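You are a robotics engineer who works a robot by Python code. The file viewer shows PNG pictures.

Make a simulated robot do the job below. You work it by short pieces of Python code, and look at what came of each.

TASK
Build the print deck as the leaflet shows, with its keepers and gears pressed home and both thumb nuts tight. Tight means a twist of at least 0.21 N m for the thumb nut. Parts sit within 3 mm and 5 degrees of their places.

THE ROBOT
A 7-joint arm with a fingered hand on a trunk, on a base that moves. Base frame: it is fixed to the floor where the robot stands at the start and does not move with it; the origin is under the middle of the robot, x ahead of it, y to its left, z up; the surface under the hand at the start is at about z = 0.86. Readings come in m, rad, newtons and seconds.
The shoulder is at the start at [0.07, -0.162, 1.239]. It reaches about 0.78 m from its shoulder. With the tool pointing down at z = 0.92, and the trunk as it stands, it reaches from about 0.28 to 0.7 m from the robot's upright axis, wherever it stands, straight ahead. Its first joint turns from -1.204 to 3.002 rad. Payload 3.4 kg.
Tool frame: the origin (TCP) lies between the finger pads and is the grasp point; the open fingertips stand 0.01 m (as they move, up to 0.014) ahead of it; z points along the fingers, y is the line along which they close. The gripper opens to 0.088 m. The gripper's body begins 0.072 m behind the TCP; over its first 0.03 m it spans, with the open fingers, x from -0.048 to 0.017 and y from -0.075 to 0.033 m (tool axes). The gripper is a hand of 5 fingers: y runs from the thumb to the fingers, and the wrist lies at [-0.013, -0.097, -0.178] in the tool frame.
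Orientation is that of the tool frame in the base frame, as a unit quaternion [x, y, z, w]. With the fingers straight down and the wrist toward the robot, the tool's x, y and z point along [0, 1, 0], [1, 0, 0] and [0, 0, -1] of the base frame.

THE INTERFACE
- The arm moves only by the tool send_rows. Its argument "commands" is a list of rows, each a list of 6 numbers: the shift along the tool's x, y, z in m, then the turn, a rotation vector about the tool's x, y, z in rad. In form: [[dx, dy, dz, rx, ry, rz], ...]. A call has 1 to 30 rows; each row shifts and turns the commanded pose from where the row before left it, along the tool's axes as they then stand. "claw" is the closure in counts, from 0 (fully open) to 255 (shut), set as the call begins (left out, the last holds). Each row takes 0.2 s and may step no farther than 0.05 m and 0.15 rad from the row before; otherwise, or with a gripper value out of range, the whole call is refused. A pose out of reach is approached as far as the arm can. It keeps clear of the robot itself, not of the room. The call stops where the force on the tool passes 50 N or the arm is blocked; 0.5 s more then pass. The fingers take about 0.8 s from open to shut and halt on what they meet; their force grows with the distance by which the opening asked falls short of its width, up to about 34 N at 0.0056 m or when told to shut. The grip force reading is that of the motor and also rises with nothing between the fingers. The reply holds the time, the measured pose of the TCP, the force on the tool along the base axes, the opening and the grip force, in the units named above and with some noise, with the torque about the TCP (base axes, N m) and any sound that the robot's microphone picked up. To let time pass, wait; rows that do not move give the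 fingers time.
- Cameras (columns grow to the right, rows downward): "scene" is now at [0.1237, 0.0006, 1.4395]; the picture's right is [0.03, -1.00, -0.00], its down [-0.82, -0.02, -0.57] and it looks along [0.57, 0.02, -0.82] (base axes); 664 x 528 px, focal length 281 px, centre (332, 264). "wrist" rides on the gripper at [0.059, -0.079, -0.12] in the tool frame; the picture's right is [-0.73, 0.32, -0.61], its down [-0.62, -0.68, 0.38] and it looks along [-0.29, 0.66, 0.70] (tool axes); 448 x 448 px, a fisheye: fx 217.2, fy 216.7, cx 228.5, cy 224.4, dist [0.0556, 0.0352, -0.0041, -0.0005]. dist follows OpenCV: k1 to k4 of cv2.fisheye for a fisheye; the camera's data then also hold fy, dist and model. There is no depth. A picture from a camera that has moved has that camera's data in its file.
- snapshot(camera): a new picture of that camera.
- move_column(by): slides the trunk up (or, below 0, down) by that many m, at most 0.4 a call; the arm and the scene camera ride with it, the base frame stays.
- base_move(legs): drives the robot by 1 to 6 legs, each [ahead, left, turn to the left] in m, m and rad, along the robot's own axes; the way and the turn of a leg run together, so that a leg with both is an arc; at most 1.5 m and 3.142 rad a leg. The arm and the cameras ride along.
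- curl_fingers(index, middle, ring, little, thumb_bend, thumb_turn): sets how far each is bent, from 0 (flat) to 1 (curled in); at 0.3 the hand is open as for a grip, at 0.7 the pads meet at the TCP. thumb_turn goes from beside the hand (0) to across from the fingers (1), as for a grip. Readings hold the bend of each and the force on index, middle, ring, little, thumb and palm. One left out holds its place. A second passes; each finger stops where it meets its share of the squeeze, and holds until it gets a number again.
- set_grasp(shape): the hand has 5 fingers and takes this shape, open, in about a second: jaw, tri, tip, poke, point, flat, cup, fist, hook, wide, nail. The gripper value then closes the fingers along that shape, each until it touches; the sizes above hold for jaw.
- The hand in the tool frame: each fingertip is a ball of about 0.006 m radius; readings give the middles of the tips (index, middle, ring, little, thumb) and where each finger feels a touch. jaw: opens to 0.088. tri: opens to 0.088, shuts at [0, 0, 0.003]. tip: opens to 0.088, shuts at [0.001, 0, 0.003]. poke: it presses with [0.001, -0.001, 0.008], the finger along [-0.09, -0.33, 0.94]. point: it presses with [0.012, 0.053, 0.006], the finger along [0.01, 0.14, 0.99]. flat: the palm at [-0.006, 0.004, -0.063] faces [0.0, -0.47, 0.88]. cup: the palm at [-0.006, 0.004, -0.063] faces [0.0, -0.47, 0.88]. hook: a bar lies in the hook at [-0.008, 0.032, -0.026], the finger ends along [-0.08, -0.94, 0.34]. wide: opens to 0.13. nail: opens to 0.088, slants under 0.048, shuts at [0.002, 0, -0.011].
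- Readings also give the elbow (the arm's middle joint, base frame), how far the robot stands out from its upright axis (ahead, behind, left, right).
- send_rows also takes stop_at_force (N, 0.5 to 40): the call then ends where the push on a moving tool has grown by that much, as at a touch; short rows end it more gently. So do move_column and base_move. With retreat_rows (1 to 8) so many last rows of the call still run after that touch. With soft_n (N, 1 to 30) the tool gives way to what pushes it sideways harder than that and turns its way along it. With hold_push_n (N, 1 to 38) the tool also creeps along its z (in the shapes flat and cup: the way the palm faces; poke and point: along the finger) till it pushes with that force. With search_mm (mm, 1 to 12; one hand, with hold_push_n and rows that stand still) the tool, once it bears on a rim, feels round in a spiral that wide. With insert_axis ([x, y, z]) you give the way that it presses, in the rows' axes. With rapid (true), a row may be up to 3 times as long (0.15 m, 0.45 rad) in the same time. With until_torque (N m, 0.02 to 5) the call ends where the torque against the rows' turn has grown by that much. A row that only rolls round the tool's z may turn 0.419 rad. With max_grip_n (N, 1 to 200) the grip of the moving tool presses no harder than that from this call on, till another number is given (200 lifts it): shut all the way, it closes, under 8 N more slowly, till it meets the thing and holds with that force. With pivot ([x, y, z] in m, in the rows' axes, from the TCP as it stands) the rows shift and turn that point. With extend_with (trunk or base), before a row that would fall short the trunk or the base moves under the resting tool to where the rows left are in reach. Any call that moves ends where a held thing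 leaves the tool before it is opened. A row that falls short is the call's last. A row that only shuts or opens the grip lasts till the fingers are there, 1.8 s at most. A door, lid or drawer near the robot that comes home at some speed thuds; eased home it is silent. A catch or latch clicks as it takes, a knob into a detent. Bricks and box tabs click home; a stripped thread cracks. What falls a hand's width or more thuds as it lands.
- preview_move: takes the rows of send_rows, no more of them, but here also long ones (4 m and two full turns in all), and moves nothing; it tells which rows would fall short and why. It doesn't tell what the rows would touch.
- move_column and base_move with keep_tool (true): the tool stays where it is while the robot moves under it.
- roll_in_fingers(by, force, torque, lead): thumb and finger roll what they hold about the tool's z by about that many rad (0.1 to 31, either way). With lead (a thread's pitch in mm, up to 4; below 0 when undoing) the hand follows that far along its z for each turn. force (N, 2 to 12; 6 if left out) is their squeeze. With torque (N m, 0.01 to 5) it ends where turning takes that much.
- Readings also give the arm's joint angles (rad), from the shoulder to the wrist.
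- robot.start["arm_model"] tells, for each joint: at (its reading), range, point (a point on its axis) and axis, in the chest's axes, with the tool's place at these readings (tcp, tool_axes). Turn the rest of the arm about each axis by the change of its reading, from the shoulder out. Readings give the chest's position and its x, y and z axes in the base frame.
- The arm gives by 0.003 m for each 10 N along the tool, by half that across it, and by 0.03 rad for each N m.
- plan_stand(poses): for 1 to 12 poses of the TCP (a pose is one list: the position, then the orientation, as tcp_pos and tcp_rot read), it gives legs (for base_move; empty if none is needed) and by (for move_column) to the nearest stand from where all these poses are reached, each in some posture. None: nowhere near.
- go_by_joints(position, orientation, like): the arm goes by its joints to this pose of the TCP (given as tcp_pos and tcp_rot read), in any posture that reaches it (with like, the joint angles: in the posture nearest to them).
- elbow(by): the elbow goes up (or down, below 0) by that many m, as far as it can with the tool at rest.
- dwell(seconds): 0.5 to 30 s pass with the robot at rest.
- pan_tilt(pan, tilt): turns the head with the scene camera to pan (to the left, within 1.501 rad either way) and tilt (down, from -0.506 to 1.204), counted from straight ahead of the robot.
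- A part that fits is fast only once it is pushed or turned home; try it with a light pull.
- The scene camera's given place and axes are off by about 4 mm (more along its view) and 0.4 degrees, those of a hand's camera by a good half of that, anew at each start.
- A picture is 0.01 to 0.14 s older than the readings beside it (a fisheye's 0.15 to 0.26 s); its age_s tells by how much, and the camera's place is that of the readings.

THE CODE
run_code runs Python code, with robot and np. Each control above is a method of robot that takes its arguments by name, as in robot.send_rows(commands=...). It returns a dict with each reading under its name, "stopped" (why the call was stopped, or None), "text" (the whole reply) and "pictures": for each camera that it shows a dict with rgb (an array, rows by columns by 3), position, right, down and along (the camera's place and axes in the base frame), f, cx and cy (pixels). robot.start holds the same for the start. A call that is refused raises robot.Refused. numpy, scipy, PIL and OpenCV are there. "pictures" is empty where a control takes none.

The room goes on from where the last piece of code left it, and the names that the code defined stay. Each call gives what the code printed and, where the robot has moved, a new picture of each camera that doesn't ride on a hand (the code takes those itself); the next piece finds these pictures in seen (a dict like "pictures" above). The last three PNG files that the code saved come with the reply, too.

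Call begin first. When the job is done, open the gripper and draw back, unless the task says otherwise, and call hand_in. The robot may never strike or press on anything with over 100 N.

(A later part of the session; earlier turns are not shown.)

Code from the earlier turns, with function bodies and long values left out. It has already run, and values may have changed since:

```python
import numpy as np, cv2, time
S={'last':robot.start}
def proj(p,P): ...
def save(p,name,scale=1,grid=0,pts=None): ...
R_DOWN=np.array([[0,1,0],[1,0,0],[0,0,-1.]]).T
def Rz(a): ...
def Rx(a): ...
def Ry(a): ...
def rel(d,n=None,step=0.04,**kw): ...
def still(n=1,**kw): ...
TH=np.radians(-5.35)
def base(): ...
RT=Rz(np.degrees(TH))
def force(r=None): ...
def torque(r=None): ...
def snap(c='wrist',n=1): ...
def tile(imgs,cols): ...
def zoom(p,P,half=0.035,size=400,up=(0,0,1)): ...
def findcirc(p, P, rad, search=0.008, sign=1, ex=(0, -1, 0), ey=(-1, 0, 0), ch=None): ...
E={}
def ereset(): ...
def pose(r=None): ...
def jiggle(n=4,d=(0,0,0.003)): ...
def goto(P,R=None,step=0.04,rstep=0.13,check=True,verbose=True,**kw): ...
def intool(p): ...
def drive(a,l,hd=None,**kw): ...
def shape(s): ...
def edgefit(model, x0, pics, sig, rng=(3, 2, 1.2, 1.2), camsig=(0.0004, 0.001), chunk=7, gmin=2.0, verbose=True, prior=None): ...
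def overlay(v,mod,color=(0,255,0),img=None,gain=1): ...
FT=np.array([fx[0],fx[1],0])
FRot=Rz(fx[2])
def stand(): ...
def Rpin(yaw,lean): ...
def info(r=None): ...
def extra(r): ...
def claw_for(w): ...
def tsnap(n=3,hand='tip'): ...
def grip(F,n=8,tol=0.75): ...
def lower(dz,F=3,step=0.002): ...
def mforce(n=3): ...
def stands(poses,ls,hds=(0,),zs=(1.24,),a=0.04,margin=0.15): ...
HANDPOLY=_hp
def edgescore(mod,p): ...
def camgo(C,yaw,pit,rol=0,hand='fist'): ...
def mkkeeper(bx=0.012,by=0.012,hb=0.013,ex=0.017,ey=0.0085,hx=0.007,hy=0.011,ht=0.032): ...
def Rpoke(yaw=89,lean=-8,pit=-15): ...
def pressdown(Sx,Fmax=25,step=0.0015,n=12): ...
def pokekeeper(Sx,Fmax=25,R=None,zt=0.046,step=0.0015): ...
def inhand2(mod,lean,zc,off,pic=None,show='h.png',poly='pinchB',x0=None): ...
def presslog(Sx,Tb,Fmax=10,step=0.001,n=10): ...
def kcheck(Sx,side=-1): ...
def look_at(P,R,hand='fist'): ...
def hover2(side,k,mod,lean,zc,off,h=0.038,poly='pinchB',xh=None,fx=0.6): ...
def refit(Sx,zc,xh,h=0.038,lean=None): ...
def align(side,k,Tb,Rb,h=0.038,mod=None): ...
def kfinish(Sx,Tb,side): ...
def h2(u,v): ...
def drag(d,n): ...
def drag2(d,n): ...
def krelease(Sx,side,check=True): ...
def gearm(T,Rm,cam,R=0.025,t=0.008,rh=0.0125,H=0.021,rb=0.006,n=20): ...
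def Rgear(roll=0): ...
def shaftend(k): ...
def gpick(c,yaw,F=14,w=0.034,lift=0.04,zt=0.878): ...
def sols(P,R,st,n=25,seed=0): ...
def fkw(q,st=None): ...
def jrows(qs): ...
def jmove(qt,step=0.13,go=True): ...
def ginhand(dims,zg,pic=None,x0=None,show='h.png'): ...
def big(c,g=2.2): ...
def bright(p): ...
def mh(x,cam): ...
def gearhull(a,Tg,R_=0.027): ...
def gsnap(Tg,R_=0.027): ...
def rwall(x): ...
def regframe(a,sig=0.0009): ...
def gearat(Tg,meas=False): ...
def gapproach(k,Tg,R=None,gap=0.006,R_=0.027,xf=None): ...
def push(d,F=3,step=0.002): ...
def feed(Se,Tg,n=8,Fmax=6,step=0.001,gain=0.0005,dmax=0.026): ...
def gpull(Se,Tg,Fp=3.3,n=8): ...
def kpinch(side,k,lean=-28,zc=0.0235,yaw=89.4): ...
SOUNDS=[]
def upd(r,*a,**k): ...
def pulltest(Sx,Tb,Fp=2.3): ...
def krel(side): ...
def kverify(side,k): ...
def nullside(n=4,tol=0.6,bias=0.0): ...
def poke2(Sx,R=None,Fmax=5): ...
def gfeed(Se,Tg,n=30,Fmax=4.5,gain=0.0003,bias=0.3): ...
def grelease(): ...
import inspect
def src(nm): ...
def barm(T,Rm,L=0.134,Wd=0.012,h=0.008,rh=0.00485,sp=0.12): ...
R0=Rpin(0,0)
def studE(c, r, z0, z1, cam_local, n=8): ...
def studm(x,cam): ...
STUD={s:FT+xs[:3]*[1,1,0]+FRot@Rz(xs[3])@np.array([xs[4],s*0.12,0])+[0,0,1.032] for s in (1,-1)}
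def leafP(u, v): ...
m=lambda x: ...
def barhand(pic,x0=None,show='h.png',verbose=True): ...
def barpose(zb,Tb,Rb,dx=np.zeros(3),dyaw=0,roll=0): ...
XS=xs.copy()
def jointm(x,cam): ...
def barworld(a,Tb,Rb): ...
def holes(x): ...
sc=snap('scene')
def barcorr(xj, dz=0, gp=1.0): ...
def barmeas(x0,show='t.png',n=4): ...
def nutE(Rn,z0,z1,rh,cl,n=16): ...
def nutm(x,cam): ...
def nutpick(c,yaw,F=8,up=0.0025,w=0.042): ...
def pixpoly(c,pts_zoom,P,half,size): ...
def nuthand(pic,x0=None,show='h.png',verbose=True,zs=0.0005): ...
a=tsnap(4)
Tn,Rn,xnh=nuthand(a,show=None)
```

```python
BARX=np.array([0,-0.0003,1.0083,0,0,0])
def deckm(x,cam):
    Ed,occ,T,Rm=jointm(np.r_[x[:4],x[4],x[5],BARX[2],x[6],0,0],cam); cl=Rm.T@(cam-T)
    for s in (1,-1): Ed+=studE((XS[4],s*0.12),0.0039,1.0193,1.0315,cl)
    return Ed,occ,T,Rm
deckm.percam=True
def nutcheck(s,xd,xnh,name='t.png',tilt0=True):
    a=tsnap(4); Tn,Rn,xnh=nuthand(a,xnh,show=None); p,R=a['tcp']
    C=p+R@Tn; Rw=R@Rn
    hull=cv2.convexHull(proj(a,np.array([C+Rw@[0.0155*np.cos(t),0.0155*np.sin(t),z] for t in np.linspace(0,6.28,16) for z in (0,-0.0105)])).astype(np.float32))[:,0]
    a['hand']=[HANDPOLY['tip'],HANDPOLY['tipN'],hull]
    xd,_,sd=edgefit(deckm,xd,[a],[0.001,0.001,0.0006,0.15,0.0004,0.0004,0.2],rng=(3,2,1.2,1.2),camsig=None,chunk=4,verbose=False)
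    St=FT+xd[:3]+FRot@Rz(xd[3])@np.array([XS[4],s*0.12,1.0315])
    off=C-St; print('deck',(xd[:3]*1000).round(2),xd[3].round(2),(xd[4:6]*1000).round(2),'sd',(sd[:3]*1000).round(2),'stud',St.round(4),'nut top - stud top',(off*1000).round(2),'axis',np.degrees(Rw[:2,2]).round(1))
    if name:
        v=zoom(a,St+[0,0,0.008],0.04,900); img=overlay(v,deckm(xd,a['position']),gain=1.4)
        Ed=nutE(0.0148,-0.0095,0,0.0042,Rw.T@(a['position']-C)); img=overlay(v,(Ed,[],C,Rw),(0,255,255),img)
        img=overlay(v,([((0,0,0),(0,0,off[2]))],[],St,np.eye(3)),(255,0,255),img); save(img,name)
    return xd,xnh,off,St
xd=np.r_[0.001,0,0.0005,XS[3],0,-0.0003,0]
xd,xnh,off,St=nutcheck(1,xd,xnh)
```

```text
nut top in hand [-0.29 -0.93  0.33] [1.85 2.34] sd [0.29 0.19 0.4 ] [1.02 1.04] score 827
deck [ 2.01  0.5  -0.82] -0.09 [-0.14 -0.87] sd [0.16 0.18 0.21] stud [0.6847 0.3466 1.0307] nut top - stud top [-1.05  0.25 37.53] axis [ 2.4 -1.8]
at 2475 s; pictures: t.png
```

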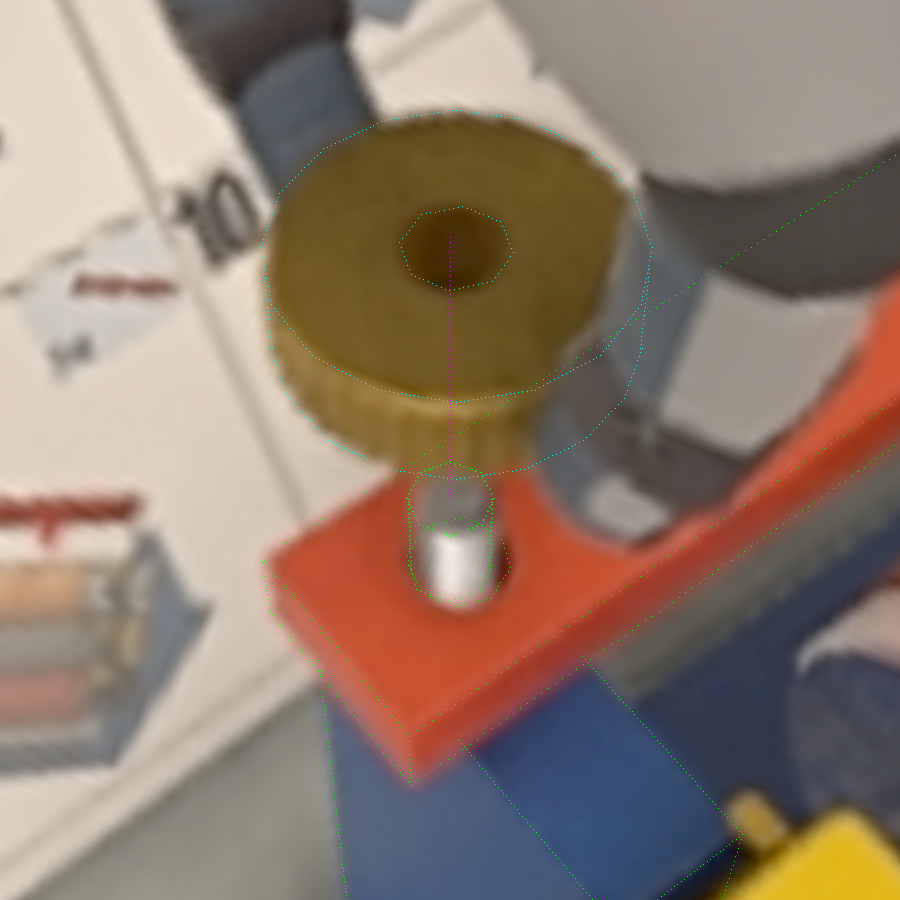

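```python
p,R=pose(); goto(p+[0.0004,-0.0002,-0.016],R0,step=0.006,verbose=False); jiggle(3)
xd,xnh,off,St=nutcheck(1,xd,xnh); xd,xnh,off,St=nutcheck(1,xd,xnh); print(info()[:120])
```

```text
nut top in hand [-0.33 -0.92  0.36] [1.94 2.15] sd [0.28 0.19 0.4 ] [1.02 1.02] score 827
deck [ 2.1   0.42 -1.54] -0.12 [-0.21 -1.19] sd [0.17 0.2  0.21] stud [0.6849 0.3464 1.03  ] nut top - stud top [-0.84 -0.   22.44] axis [ 2.2 -1.9]
nut top in hand [-0.33 -0.91  0.35] [2.01 2.14] sd [0.28 0.19 0.4 ] [1.02 1.01] score 829
deck [ 2.17  0.41 -1.66] -0.12 [-0.23 -1.28] sd [0.17 0.2  0.21] stud [0.6849 0.3464 1.0298] nut top - stud top [-0.9  -0.   22.54] axis [ 2.2 -1.9]
est [0.6844 0.3473 1.052 ] meas-est [ 0.2 -0.4  0.1] F [ 0.4 -0.2 -0.8] T [ 0.02 -0.01  0.01] w 0.0219 ff 8.4 stop None
at 2477 s; pictures: scene, t.png
```

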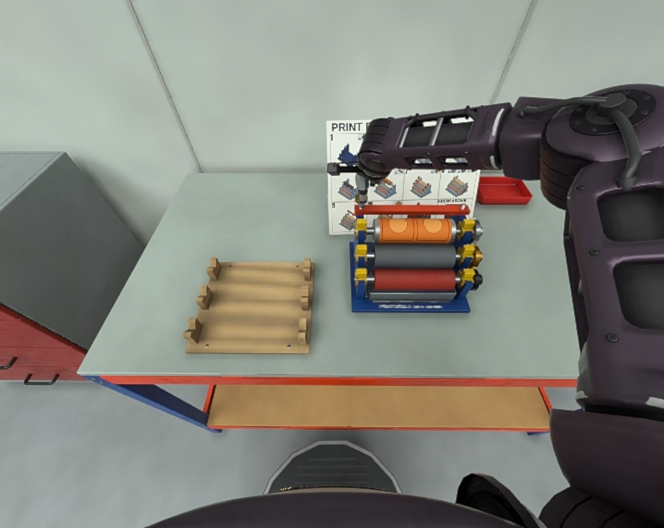

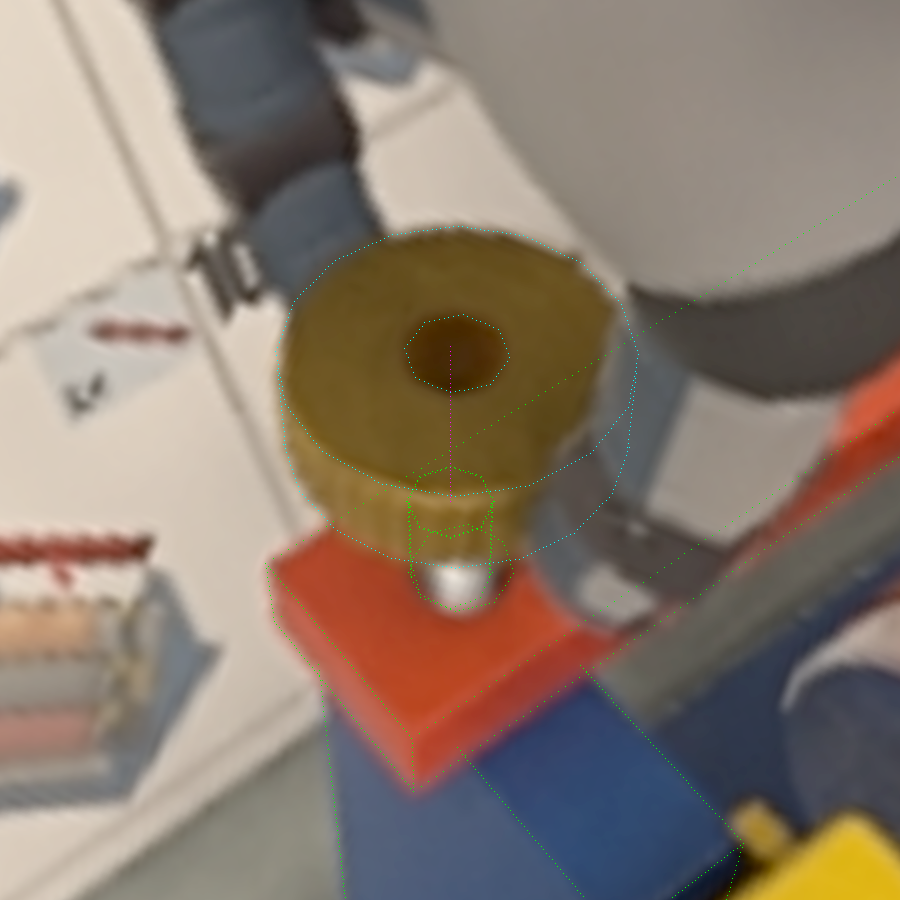

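```python
E['F0']=mforce(6); print(E['F0'])
rel([0.0,-0.0002,0],meas=False)
z0=pose()[0][2]
r=lower(0.016,1.5,step=0.001); z1=pose()[0][2]; print(info(r)[:130],extra(r)[:200],z1,z1-z0); print(mforce(6).round(2),torque())
xd,xnh,off,St=nutcheck(1,xd,xnh); print(info())
```

```text
[-0.4001 -0.0174 -0.78  ]
est [0.6844 0.3471 1.0413] meas-est [ 0.  -0.8  0. ] F [ 0.9 -0.5 -1.3] T [-0.    0.01  0.03] w 0.0219 ff 8.5 stop stopped in row  stopped in row 13: the force on the tool changed by as much as was asked; the commanded pose now lies on the row's line, as far along as the tool got 1.0413 -0.010735567496599652
[ 1.31 -1.53 -1.29] [-0.0289 -0.0128 -0.02  ]
nut top in hand [-0.23 -1.4   0.58] [2.86 1.7 ] sd [0.28 0.19 0.4 ] [0.99 1.  ] score 804
deck [ 2.59  0.01 -1.09] -0.13 [ 0.27 -1.51] sd [0.27 0.25 0.42] stud [0.6854 0.346  1.0304] nut top - stud top [-1.24 -0.26 11.47] axis [ 1.8 -2.8]
est [0.6844 0.3471 1.0413] meas-est [ 0.  -0.8 -0.1] F [ 1.7 -2.2 -1.3] T [-0.03 -0.01 -0.02] w 0.0227 ff 7.9 stop None
   tips [[0.0002, 0.0165, 0.0028], [-0.0072, -0.0028, -0.049], [-0.0001, -0.0198, 0.0033]]
   ff [8.6, 0.0, 0.1, 0.0, 7.3, 0.0] touch [[-0.0003, 0.0141, 0.003], None, None, None, [-0.0011, -0.0163, 0.0026]]
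at 2483 s; pictures: scene, t.png
```

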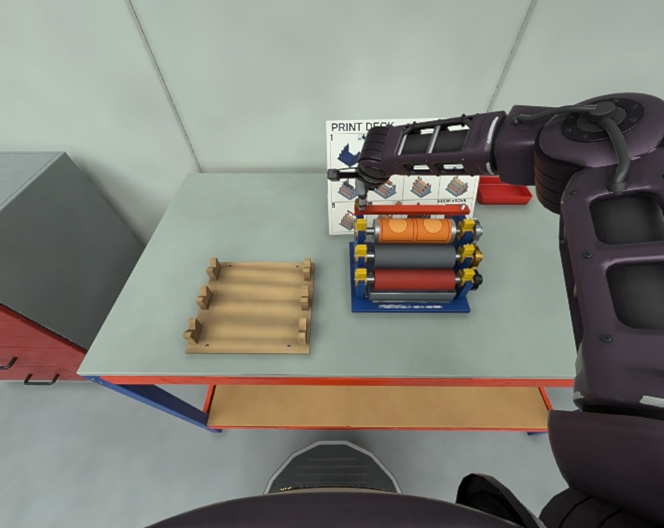

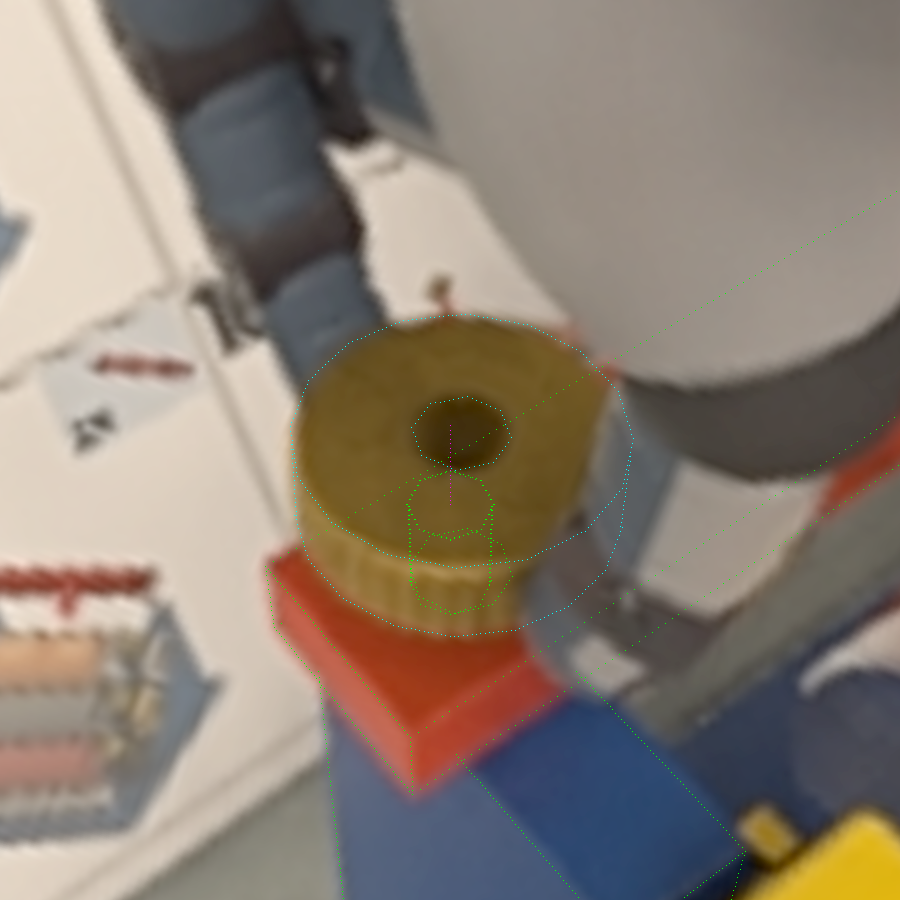

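```python
F0=E['F0'].copy()
def nulls(n=4,k=0.00025,tol=0.5,fz=None,kz=0.0003):
    for i in range(n):
        f=mforce(5)-F0; print('  f',f.round(2),'p',pose()[0].round(4))
        ez=0 if fz is None else f[2]-fz
        if np.hypot(*f[:2])<tol and abs(ez)<0.6: break
        rel([np.clip(f[0]*k,-6e-4,6e-4),np.clip(f[1]*k,-6e-4,6e-4),np.clip(ez*kz,-8e-4,8e-4)],meas=False)
    return f
nulls()
for i in range(4):
    rel([0,0,-0.0005],meas=False); f=mforce(5)-F0; print(pose()[0].round(4),f.round(2))
    if f[2]>1.2: break
print(info(),extra(S['last']))
```

```text
f [ 1.09 -1.96 -0.83] p [0.6844 0.3471 1.0413]
  f [ 1.4  -1.73 -0.64] p [0.6846 0.3467 1.0413]
  f [ 0.51 -0.99 -1.79] p [0.685  0.3462 1.0413]
  f [ 0.14 -0.48 -2.  ] p [0.6851 0.346  1.0413]
[0.6851 0.346  1.0408] [ 1.5  -0.4  -0.61]
[0.6851 0.346  1.0403] [ 0.46  0.02 -0.12]
[0.685  0.3461 1.0399] [ 0.5  -0.15  1.72]
est [0.685  0.3461 1.0399] meas-est [-0.3  0.4  0.2] F [-0.2 -0.2  0.5] T [0.01 0.01 0.  ] w 0.0237 ff 8.5 stop None
   tips [[0.0002, 0.0165, 0.0028], [-0.0072, -0.0028, -0.049], [-0.0001, -0.0198, 0.0033]]
   ff [8.2, 0.0, 0.0, 0.1, 7.9, 0.1] touch [[0.0002, 0.0142, 0.0026], None, None, None, [-0.0002, -0.0151, 0.0027]] mean force: [0.08, -0.18, 0.94]
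at 2492 s; pictures: scene
```

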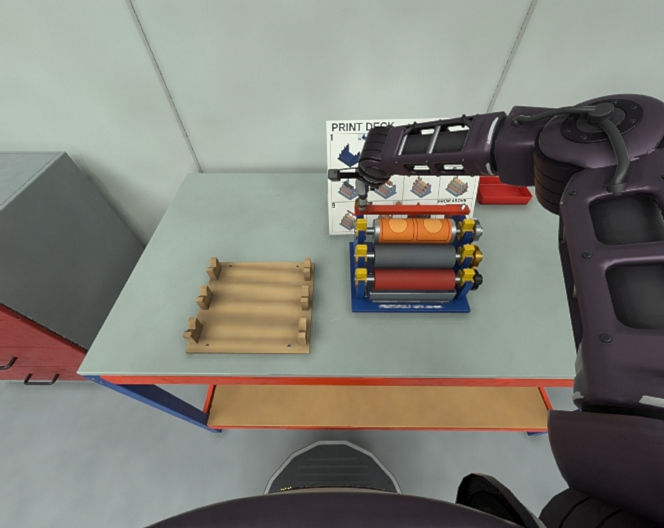

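```python
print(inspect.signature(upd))
rel([0,0,0.0003],meas=False)
p0=pose()[0].copy(); t0=S['last']['clock']
r=robot.roll_in_fingers(by=3.14,force=6,torque=0.1,lead=1.25)
print(r['text'][:1500]); upd(r); ereset(); jiggle(2)
print(pose()[0]-p0,S['last']['clock']-t0,info())
xd,xnh,off,St=nutcheck(1,xd,xnh)
```

```text
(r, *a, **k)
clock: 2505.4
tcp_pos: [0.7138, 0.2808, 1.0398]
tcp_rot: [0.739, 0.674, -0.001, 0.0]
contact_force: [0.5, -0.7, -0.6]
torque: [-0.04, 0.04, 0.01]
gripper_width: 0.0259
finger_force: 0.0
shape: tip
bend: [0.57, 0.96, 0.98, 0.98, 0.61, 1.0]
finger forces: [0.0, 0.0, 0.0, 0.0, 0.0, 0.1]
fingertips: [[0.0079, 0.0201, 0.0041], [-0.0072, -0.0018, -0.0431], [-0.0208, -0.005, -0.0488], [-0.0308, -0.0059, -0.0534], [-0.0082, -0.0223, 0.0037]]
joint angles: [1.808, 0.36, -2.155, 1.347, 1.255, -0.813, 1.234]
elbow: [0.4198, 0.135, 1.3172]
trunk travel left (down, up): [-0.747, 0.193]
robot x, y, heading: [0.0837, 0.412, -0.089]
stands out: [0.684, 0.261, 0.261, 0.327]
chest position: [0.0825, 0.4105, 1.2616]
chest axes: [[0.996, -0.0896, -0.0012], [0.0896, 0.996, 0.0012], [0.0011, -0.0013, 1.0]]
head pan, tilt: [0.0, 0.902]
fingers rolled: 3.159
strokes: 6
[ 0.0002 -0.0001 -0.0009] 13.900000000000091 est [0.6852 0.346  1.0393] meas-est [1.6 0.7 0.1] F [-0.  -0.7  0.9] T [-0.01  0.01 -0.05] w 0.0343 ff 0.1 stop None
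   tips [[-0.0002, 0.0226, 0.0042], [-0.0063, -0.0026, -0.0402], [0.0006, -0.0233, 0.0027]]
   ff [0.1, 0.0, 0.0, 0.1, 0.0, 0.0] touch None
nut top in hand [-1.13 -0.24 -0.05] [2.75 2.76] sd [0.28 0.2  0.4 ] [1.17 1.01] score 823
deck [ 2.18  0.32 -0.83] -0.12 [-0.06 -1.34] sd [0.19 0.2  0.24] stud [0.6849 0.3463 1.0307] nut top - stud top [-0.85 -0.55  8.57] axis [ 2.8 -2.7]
at 2507 s; pictures: scene, t.png
```

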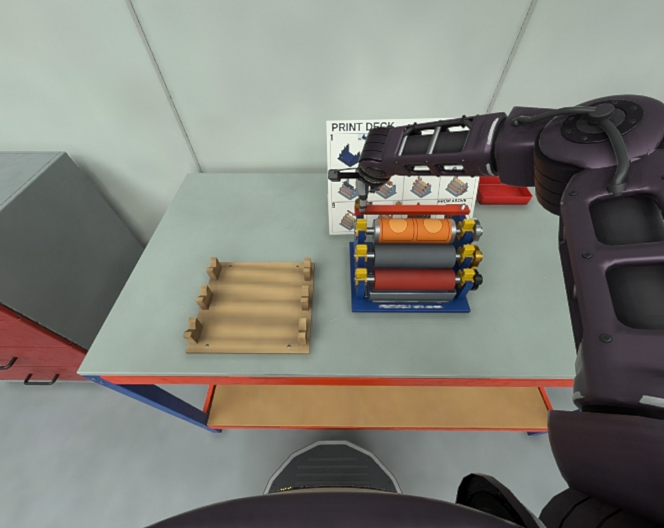

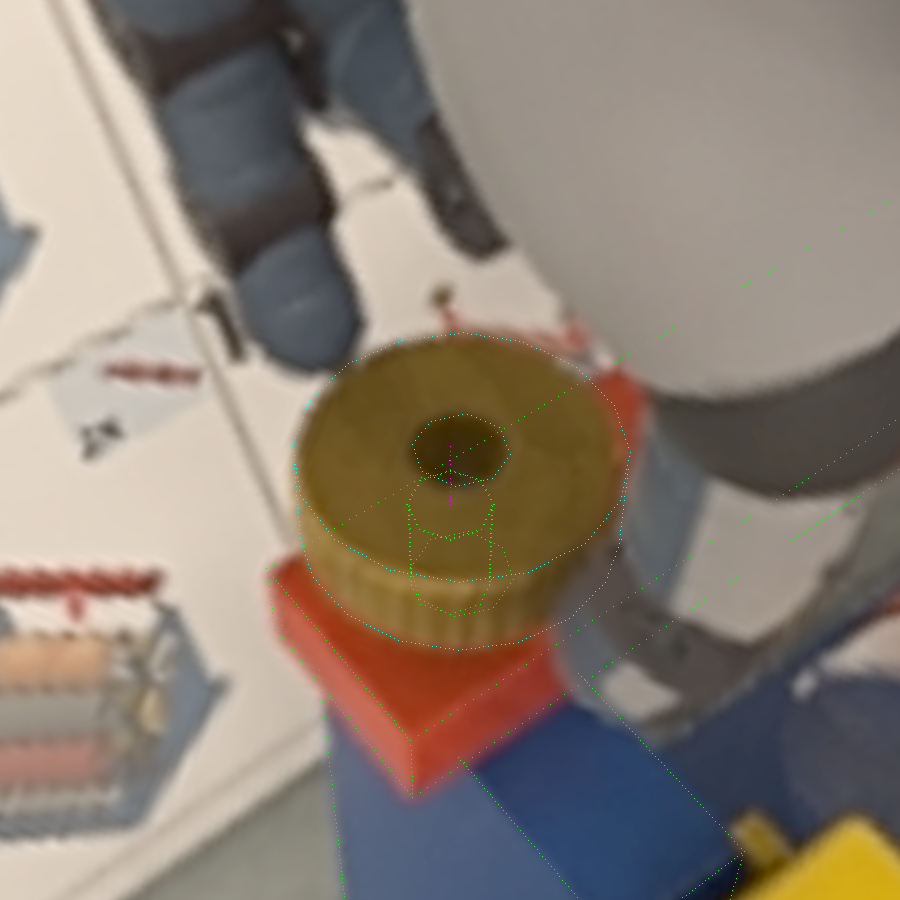

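```python
def nutz(xy,z0=0.0,show=None):
    pic=tsnap(4); c=intool(pic); c['hand']=HANDPOLY['tipN']; A=R_DOWN.T
    def m(x,cam=None):
        T=A@x[:3]; Rm=A@Rx(2.5)@Ry(2.2); return nutE(0.0148,-0.0095,0,0.0042,Rm.T@(c['position']-T)),[],T,Rm
    best=None
    for dz in (0,-0.002,0.002,-0.004,0.004):
        x0=np.r_[xy,z0+dz]; x,_,sd=edgefit(m,x0,[c],[0.00005,0.00005,0.003],rng=(3,2,1.2,1.2),camsig=None,verbose=False,chunk=4); sc=edgescore(m(x),c)
        if best is None or sc>best[0]: best=(sc,x)
    x=best[1]; print('nut top rel TCP mm',round(x[2]*1000,2),'world z',round(pose()[0][2]+x[2],4),'score',round(best[0]))
    if show: save(overlay(zoom(c,[0,0,0.008],0.04,900,up=(0,0,-1)),m(x),gain=1.5),show)
    return x[2]
def roll(by,force=6,torque=0.1,lead=1.25):
    t0=S['last']['clock']; p0=pose()[0].copy()
    kw=dict(by=by,force=force,torque=torque)
    if lead: kw['lead']=lead
    r=robot.roll_in_fingers(**kw); upd(r)
    print({k:r[k] for k in r if k not in ('text','pictures','tcp_rot','shape','bend','fingertips','joint angles','elbow','trunk travel left (down, up)','robot x, y, heading','stands out','chest position','chest axes','head pan, tilt',"joints allow a turn about the tool's z of")})
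    tx=r['text']; print([l for l in tx.split('\n') if ': ' not in l[:40] or l.startswith(('stop','sound','ended','why'))])
    ereset(); jiggle(3); print('moved',((pose()[0]-p0)*1000).round(1),'t',round(S['last']['clock']-t0,1))
    return r
nxy=xnh[:2].copy(); zr=nutz(nxy)
r=roll(12.56); zr=nutz(nxy,zr,'t.png')
```

```text
nut top rel TCP mm -0.08 world z 1.0392 score 825
{'stopped': None, 'clock': 2546.6, 'tcp_pos': [0.7142, 0.2795, 1.0368], 'contact_force': [0.0, -0.8, -0.1], 'mean force': [0.9, -0.24, 0.05], 'torque': [0.02, 0.02, 0.01], 'gripper_width': 0.0343, 'finger_force': 0.0, 'finger forces': [0.0, 0.0, 0.0, 0.0, 0.0, 0.0], 'fingers rolled': 12.549, 'strokes': 19}
[]
moved [-0.8 -0.5 -3. ] t 41.1
nut top rel TCP mm -0.91 world z 1.0354 score 793
at 2548 s; pictures: scene, t.png
```

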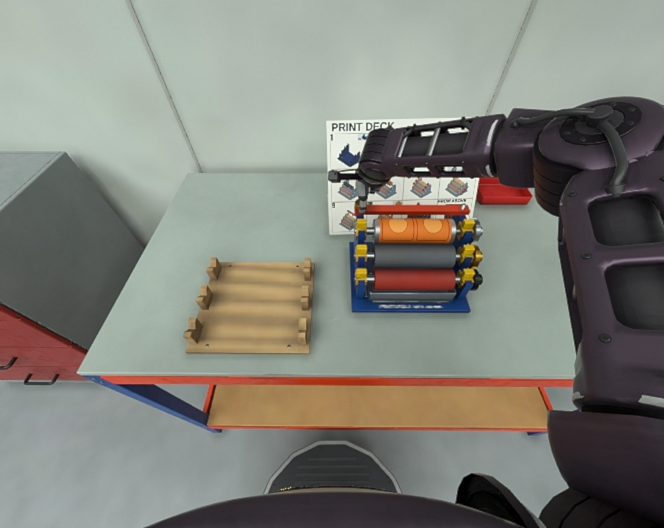

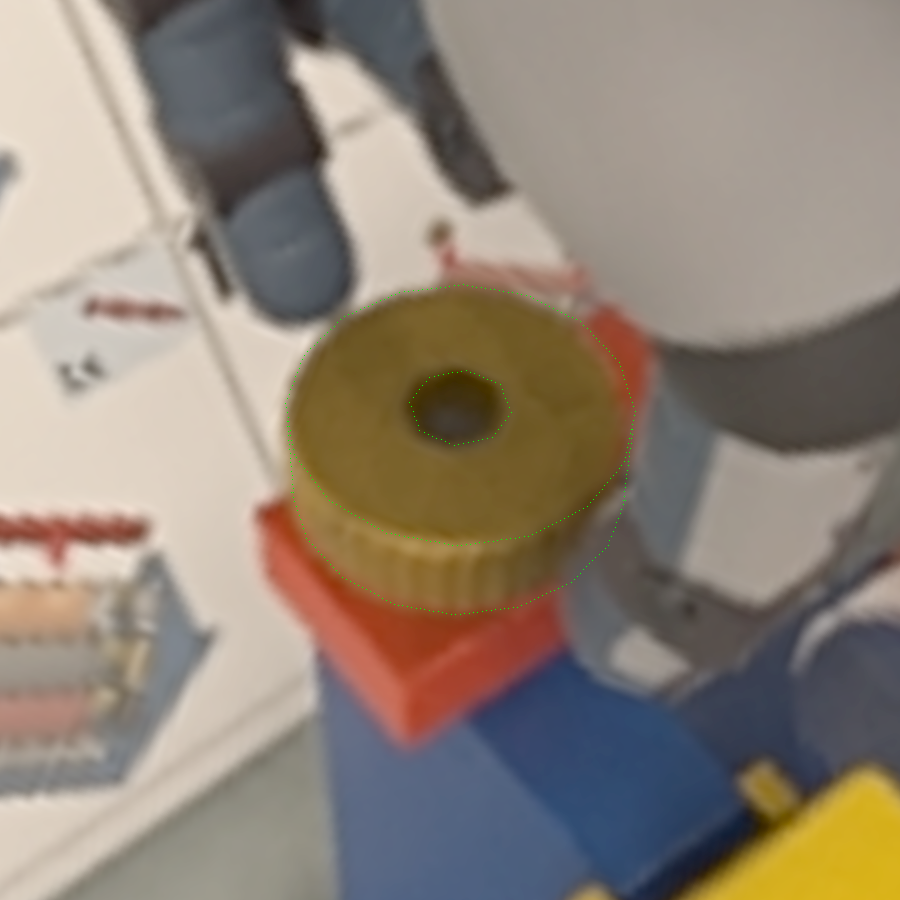

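```python
rel([0,0,-0.0007],meas=False)
r=roll(15,lead=1.7); print(r['text'][-600:]); zr=nutz(nxy,0,'t.png')
```

```text
{'stopped': 'the twist at the wrist rose to the torque asked for', 'clock': 2582.8, 'tcp_pos': [0.7129, 0.2805, 1.0345], 'contact_force': [-0.4, -0.3, 0.7], 'mean force': [0.09, -0.13, -0.09], 'torque': [0.01, -0.05, 0.0], 'gripper_width': 0.0375, 'finger_force': 0.0, 'finger forces': [0.1, 0.0, 0.0, 0.0, 0.0, 0.1], 'fingers rolled': 5.515, 'strokes': 10}
['stopped: the twist at the wrist rose to the torque asked for']
moved [-0.2  0.3 -0.8] t 35.7
4], [-0.0073, -0.002, -0.0404], [-0.0213, -0.0051, -0.0475], [-0.0304, -0.0074, -0.0524], [-0.0001, -0.0254, 0.0018]]
joint angles: [1.749, 0.199, -2.101, 1.189, 1.251, -1.229, 1.77]
elbow: [0.4379, 0.1814, 1.3032]
trunk travel left (down, up): [-0.747, 0.193]
robot x, y, heading: [0.0837, 0.4121, -0.089]
stands out: [0.682, 0.261, 0.261, 0.276]
chest position: [0.0826, 0.4108, 1.2616]
chest axes: [[0.996, -0.0895, -0.0013], [0.0895, 0.996, 0.001], [0.0012, -0.0011, 1.0]]
head pan, tilt: [0.0, 0.902]
fingers rolled: 5.515
strokes: 10
stopped: the twist at the wrist rose to the torque asked for
nut top rel TCP mm -0.8 world z 1.034 score 732
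at 2584 s; pictures: scene, t.png
```

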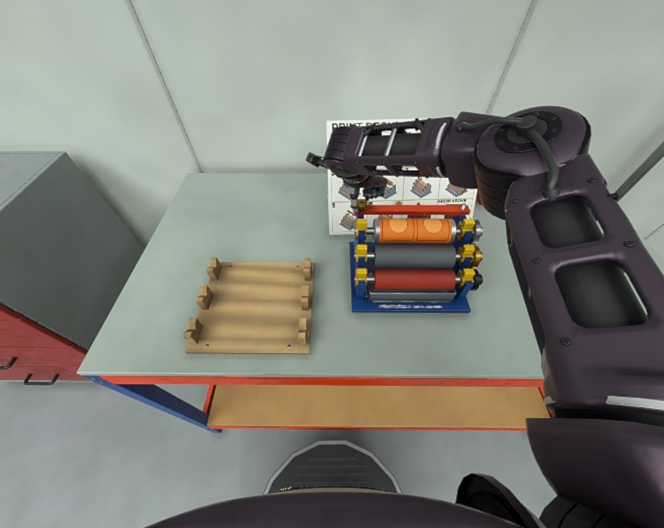

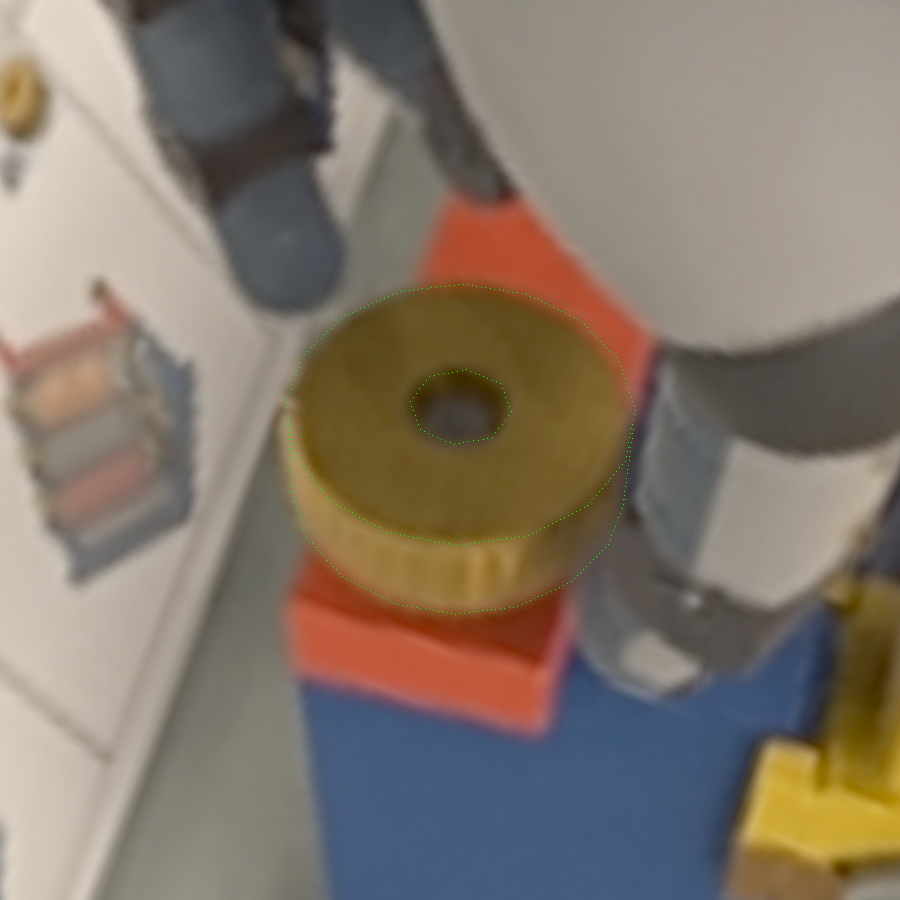

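```python
p,R=pose(); yawnow=np.degrees(np.arctan2(R[1,1],R[0,1])); print(p,yawnow)
xd,xnh,off,St=nutcheck(1,xd,np.r_[nxy,-0.0005,2.5,2.2],name=None)
Tn,Rn,_=nuthand(tsnap(4),xnh,show=None); NC=p+R@Tn; print('nut centre',NC)
r=rel([0,0,0.045],n=9,stop_at_force=3); print(info(r)[:120])
shape('tri'); still(6,claw=claw_for(0.040),max_grip_n=14)
Rg=Rpin(15,0); NC=np.array([0.6846,0.3457,1.034])
goto(NC+[0,0,0.04],Rg,verbose=False); goto(NC+[0,0,0.018],Rg,verbose=False); jiggle(3)
a=tsnap(4); a['hand']=HANDPOLY['triG']
h,rr,s_=findcirc(a,NC,0.0042,search=0.004); print(h,rr,s_)
def tq(n=8):
    T=[];F=[]
    for i in range(n):
        r=still(1); T.append(torque()); F.append(force(r))
    return np.mean(T,0),np.mean(F,0),np.std(np.array(T)[:,2])
print(tq())
save(zoom(a,NC,0.05,900),'t.png'); print(info())
```

```text
[0.6843 0.3457 1.0348] -36.747817368530065
nut top in hand [-1.42  0.02 -0.25] [3.75 1.43] sd [0.27 0.2  0.4 ] [1.   1.09] score 737
deck [ 0.94  1.09 -0.99] -0.03 [-0.23 -1.2 ] sd [0.38 0.47 0.57] stud [0.6835 0.3472 1.0305] nut top - stud top [-0.35 -0.63  4.03] axis [-1.4 -4.4]
nut top in hand [-1.4   0.04 -0.26] [3.73 1.43] sd [0.27 0.21 0.4 ] [1.04 1.1 ] score 739
nut centre [0.6832 0.3466 1.0345]
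est [0.6844 0.3456 1.0799] meas-est [ 0.4 -0.5  0.3] F [0.  0.7 0.1] T [-0.01  0.01 -0.02] w 0.0375 ff 0.2 stop None
   
[0.6843 0.346  1.034 ] 0.004212574752568884 4.831548460638986
(array([0.0023, 0.0027, 0.    ]), array([-0.1101, -0.2991, -0.05  ]), np.float64(0.026457513110645908))
est [0.6843 0.3457 1.0522] meas-est [-0.1 -0.4 -0.2] F [-0.7 -0.4 -0.6] T [0.01 0.   0.02] w 0.0402 ff 0.1 stop None
   tips [[0.0073, 0.0264, 0.0026], [-0.0068, 0.0257, 0.0035], [-0.0002, -0.0271, 0.0026]]
   ff [0.0, 0.0, 0.0, 0.0, 0.0, 0.1] touch None
at 2595 s; pictures: scene, t.png
```

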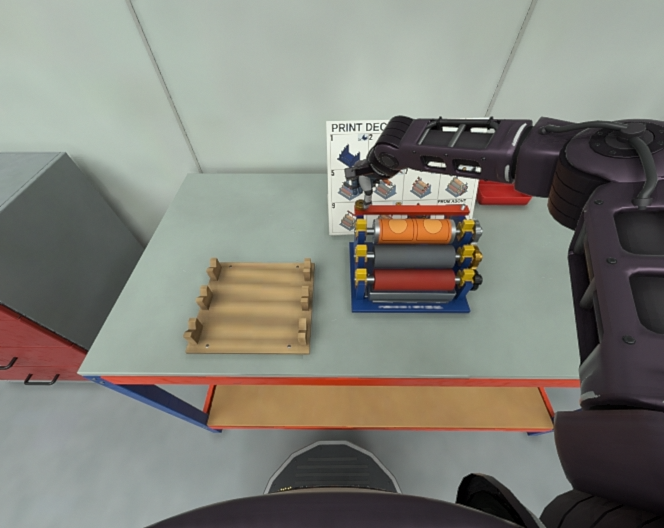

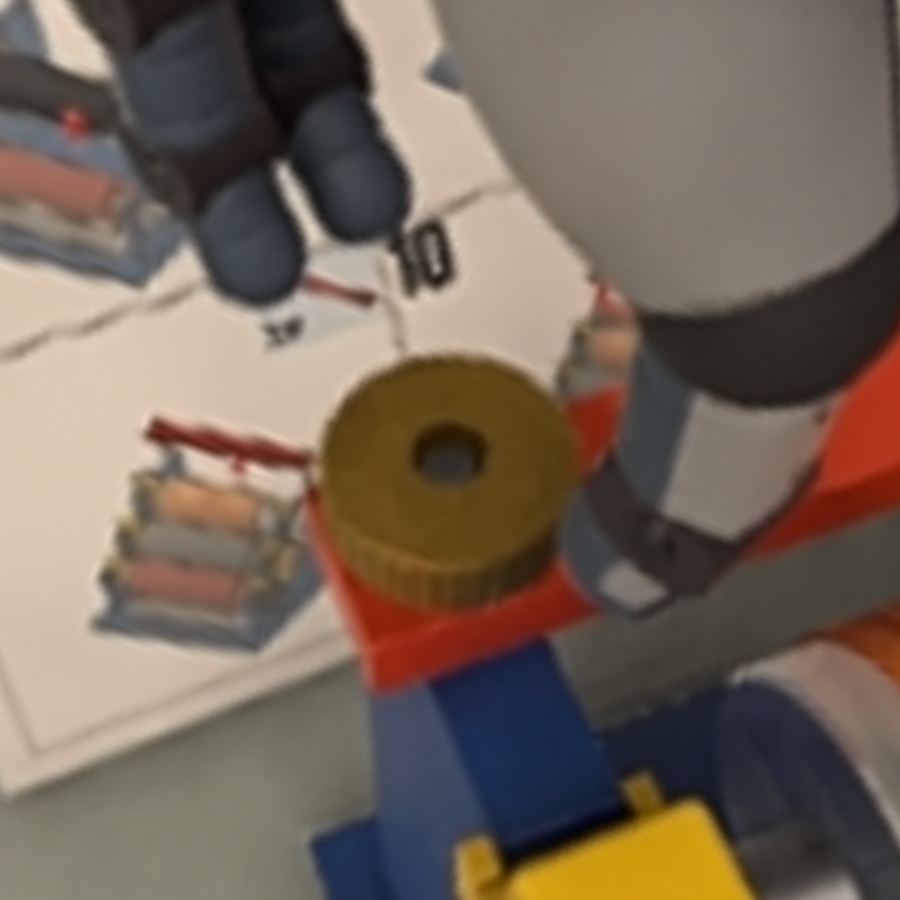

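```python
goto([0.6845,0.3459,1.052],Rg,verbose=False)
F0=mforce(6); E['F0']=F0
r=lower(0.019,2,step=0.002); print(info(r)[:130]); assert not r['stopped']
r=grip(14); print(info(r),extra(r)); nulls(4)
T0=tq(10); print(T0)
def twist(target=0.29,maxdeg=45,stepdeg=3,piv=(0,0,0)):
    tot=0; log=[]
    while tot<maxdeg:
        last=log[-1][1] if log else 0
        d=stepdeg if last<target-0.07 else 1.5
        p,R=pose(); C=p+R@np.array(piv); dR=Rz(-d)
        goto(C+dR@(p-C),dR@R,verbose=False); tot+=d
        T,F,sd=tq(6); t=S['last']['fingertips']
        log.append((tot,T[2])); print(tot,'Tz',T[2].round(3),'Txy',T[:2].round(2),'F',(F-F0).round(1),'tips x',[round(t[i][0]*1000,1) for i in (0,1,4)],'w',S['last']['gripper_width'],'ff',[S['last']['finger forces'][i] for i in (0,1,4)])
        if T[2]>=target-0.015:
            T,F,sd=tq(10); print('   held',T.round(3))
            if T[2]>=target-0.015: break
        if np.hypot(*(F-F0)[:2])>3: nulls(2,tol=1.5)
        if S['last']['gripper_width']<0.015: print('slipped'); break
    return log
lg=twist(0.29,24)
a=tsnap(4); save(zoom(a,NC,0.05,900),'t.png')
```

```text
est [0.6846 0.3459 1.0331] meas-est [ 0.7 -0.3  0.7] F [ 0.6 -0.7  0.1] T [ 0.02  0.   -0.01] w 0.0402 ff 0.0 stop None
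   tips [[
est [0.6846 0.3459 1.0331] meas-est [0.8 0.1 0.8] F [ 0.1  0.9 -0.2] T [ 0.01  0.   -0.02] w 0.0216 ff 10.8 stop None
   tips [[0.0072, 0.0157, 0.0027], [-0.0069, 0.015, 0.003], [0.0002, -0.0204, 0.0021]]
   ff [6.5, 5.0, 0.1, 0.0, 10.5, 0.0] touch [[0.006, 0.0132, 0.0027], [-0.0056, 0.0118, 0.003], None, None, [-0.0003, -0.0159, 0.0022]] mean force: [0.54, 0.64, 0.03]
  f [0.36 1.31 0.01] p [0.6846 0.3459 1.0331]
  f [ 0.1   0.93 -0.36] p [0.6847 0.3462 1.0331]
  f [ 1.6  -0.8   0.09] p [0.6847 0.3464 1.0331]
  f [ 0.38 -0.22  0.04] p [0.6851 0.3463 1.0331]
(array([-0.0033, -0.0073, -0.012 ]), array([ 0.206 , -0.1615, -0.08  ]), np.float64(0.016))
3 Tz 0.05 Txy [-0.01 -0.  ] F [-0.3  0.3 -0.5] tips x [6.3, -6.8, -1.4] w 0.0204 ff [7.8, 5.7, 13.7]
6 Tz 0.125 Txy [ 0.02 -0.03] F [-0.7  0.6 -0.5] tips x [7.7, -6.8, -1.4] w 0.0202 ff [7.9, 5.7, 13.9]
9 Tz 0.18 Txy [ 0.02 -0.03] F [-0.3  0.4 -0.1] tips x [7.7, -8.0, 0.5] w 0.0197 ff [8.6, 4.8, 13.6]
12 Tz 0.17 Txy [ 0.01 -0.02] F [-0.8 -1.7 -0.1] tips x [7.7, -8.0, 0.5] w 0.0201 ff [9.0, 5.2, 14.1]
15 Tz 0.17 Txy [ 0.01 -0.02] F [-0.2 -0.6 -0. ] tips x [6.1, -7.3, -0.2] w 0.0201 ff [10.5, 6.4, 14.7]
18 Tz 0.22 Txy [ 0.01 -0.02] F [-0.4 -2.4 -0.1] tips x [6.1, -7.3, -0.2] w 0.0201 ff [10.3, 6.6, 15.1]
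19.5 Tz 0.227 Txy [ 0.02 -0.02] F [-0.4 -0.8  0. ] tips x [6.1, -8.5, -0.2] w 0.0202 ff [10.5, 4.9, 14.3]
21.0 Tz 0.205 Txy [-0.01 -0.03] F [-0.4 -2.1 -0.4] tips x [6.1, -8.0, -0.2] w 0.0202 ff [10.0, 5.5, 14.5]
24.0 Tz 0.237 Txy [ 0.01 -0.02] F [-0.8 -0.8 -0.3] tips x [6.1, -8.0, -1.0] w 0.0202 ff [10.5, 5.0, 14.4]
at 2637 s; pictures: scene, t.png
```

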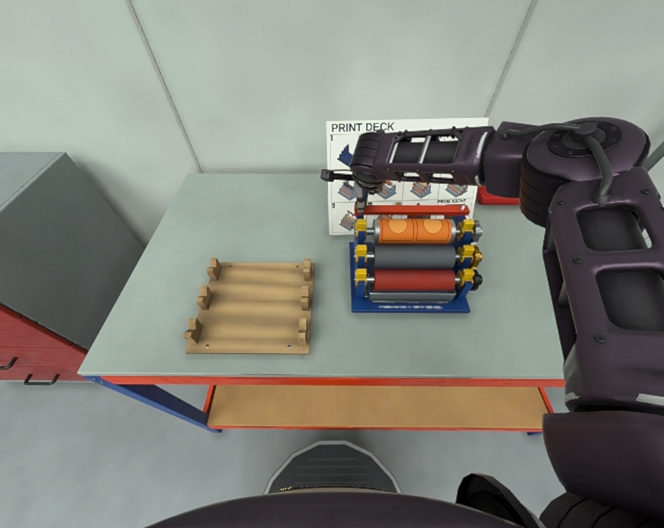

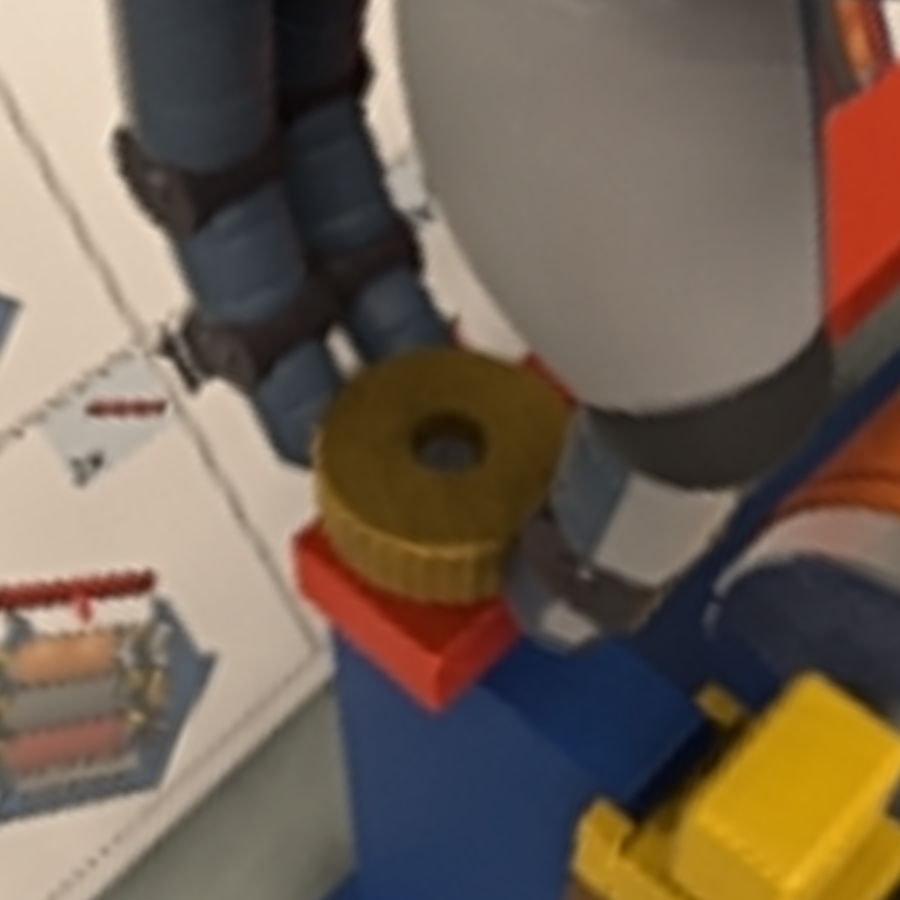

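```python
a1=a
lg=twist(0.31,24,stepdeg=3)
a=tsnap(4); save(tile([zoom(intool(p),[0,0,0.004],0.022,800,up=(0,0,-1))['rgb'] for p in (a1,a)],2),'t.png'); print(info(),SOUNDS[-3:])
```

```text
3 Tz 0.22 Txy [-0.01 -0.03] F [-0.5 -2.1 -0.4] tips x [6.1, -8.0, -1.0] w 0.0202 ff [10.2, 5.6, 15.0]
6 Tz 0.202 Txy [ 0.01 -0.01] F [-0.8 -2.   0. ] tips x [6.1, -7.8, -1.0] w 0.0201 ff [8.8, 4.1, 14.7]
9 Tz 0.218 Txy [ 0.   -0.02] F [-1.1 -2.1 -0.2] tips x [6.1, -7.8, -2.1] w 0.0201 ff [9.3, 4.1, 15.1]
12 Tz 0.255 Txy [ 0.   -0.02] F [-1.1 -3.1 -0.4] tips x [6.1, -7.8, -2.1] w 0.0201 ff [9.4, 4.0, 15.3]
  f [-1.18 -2.92 -0.21] p [0.6849 0.3461 1.0333]
  f [-1.15 -2.88 -0.14] p [0.6847 0.3455 1.0333]
13.5 Tz 0.248 Txy [ 0.01 -0.02] F [-1.3 -2.6  0.1] tips x [6.1, -7.8, -2.1] w 0.0199 ff [9.6, 4.3, 15.4]
15.0 Tz 0.252 Txy [ 0.   -0.02] F [-1.1 -1.7 -0.1] tips x [6.1, -7.8, -2.1] w 0.0199 ff [10.0, 3.7, 15.3]
16.5 Tz 0.273 Txy [-0.02 -0.02] F [-1.3 -2.3 -0. ] tips x [6.1, -7.8, -2.1] w 0.0199 ff [9.8, 4.2, 15.1]
18.0 Tz 0.265 Txy [ 0.01 -0.02] F [-1.  -2.2  0.6] tips x [6.1, -7.8, -2.1] w 0.0199 ff [10.0, 4.7, 15.3]
19.5 Tz 0.265 Txy [ 0.   -0.02] F [-0.8 -3.1 -0.2] tips x [8.1, -7.8, -2.1] w 0.0199 ff [10.6, 4.3, 15.7]
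  f [-0.75 -3.24 -0.2 ] p [0.6844 0.3449 1.0333]
  f [-0.86 -1.66 -0.07] p [0.6842 0.3442 1.0333]
21.0 Tz 0.272 Txy [ 0.01 -0.02] F [-0.8 -1.   0.2] tips x [8.1, -7.9, -2.1] w 0.0195 ff [11.4, 3.7, 15.7]
22.5 Tz 0.267 Txy [ 0.   -0.02] F [-0.9 -0.6  0. ] tips x [8.1, -7.9, -2.1] w 0.0195 ff [11.8, 3.6, 15.8]
24.0 Tz 0.247 Txy [-0.01 -0.02] F [-0.3 -2.2  1.4] tips x [8.1, -7.9, -2.1] w 0.0196 ff [12.2, 5.0, 14.9]
est [0.684  0.3438 1.0333] meas-est [-0.3 -0.6 -0.9] F [-0.5 -2.6  0.9] T [-0.02 -0.01  0.25] w 0.0196 ff 13.8 stop None
   tips [[0.0081, 0.016, 0.0026], [-0.0079, 0.0143, 0.0027], [-0.0021, -0.0195, 0.0022]]
   ff [12.2, 5.0, 0.0, 0.1, 14.9, 0.0] touch [[0.0075, 0.0139, 0.0029], [-0.0061, 0.0116, 0.0026], None, None, [-0.0009, -0.0153, 0.0014]] [(2202.0, 'snap'), (2269.9, 'snap'), (2336.3, 'snap')]
at 2670 s; pictures: scene, t.png
```

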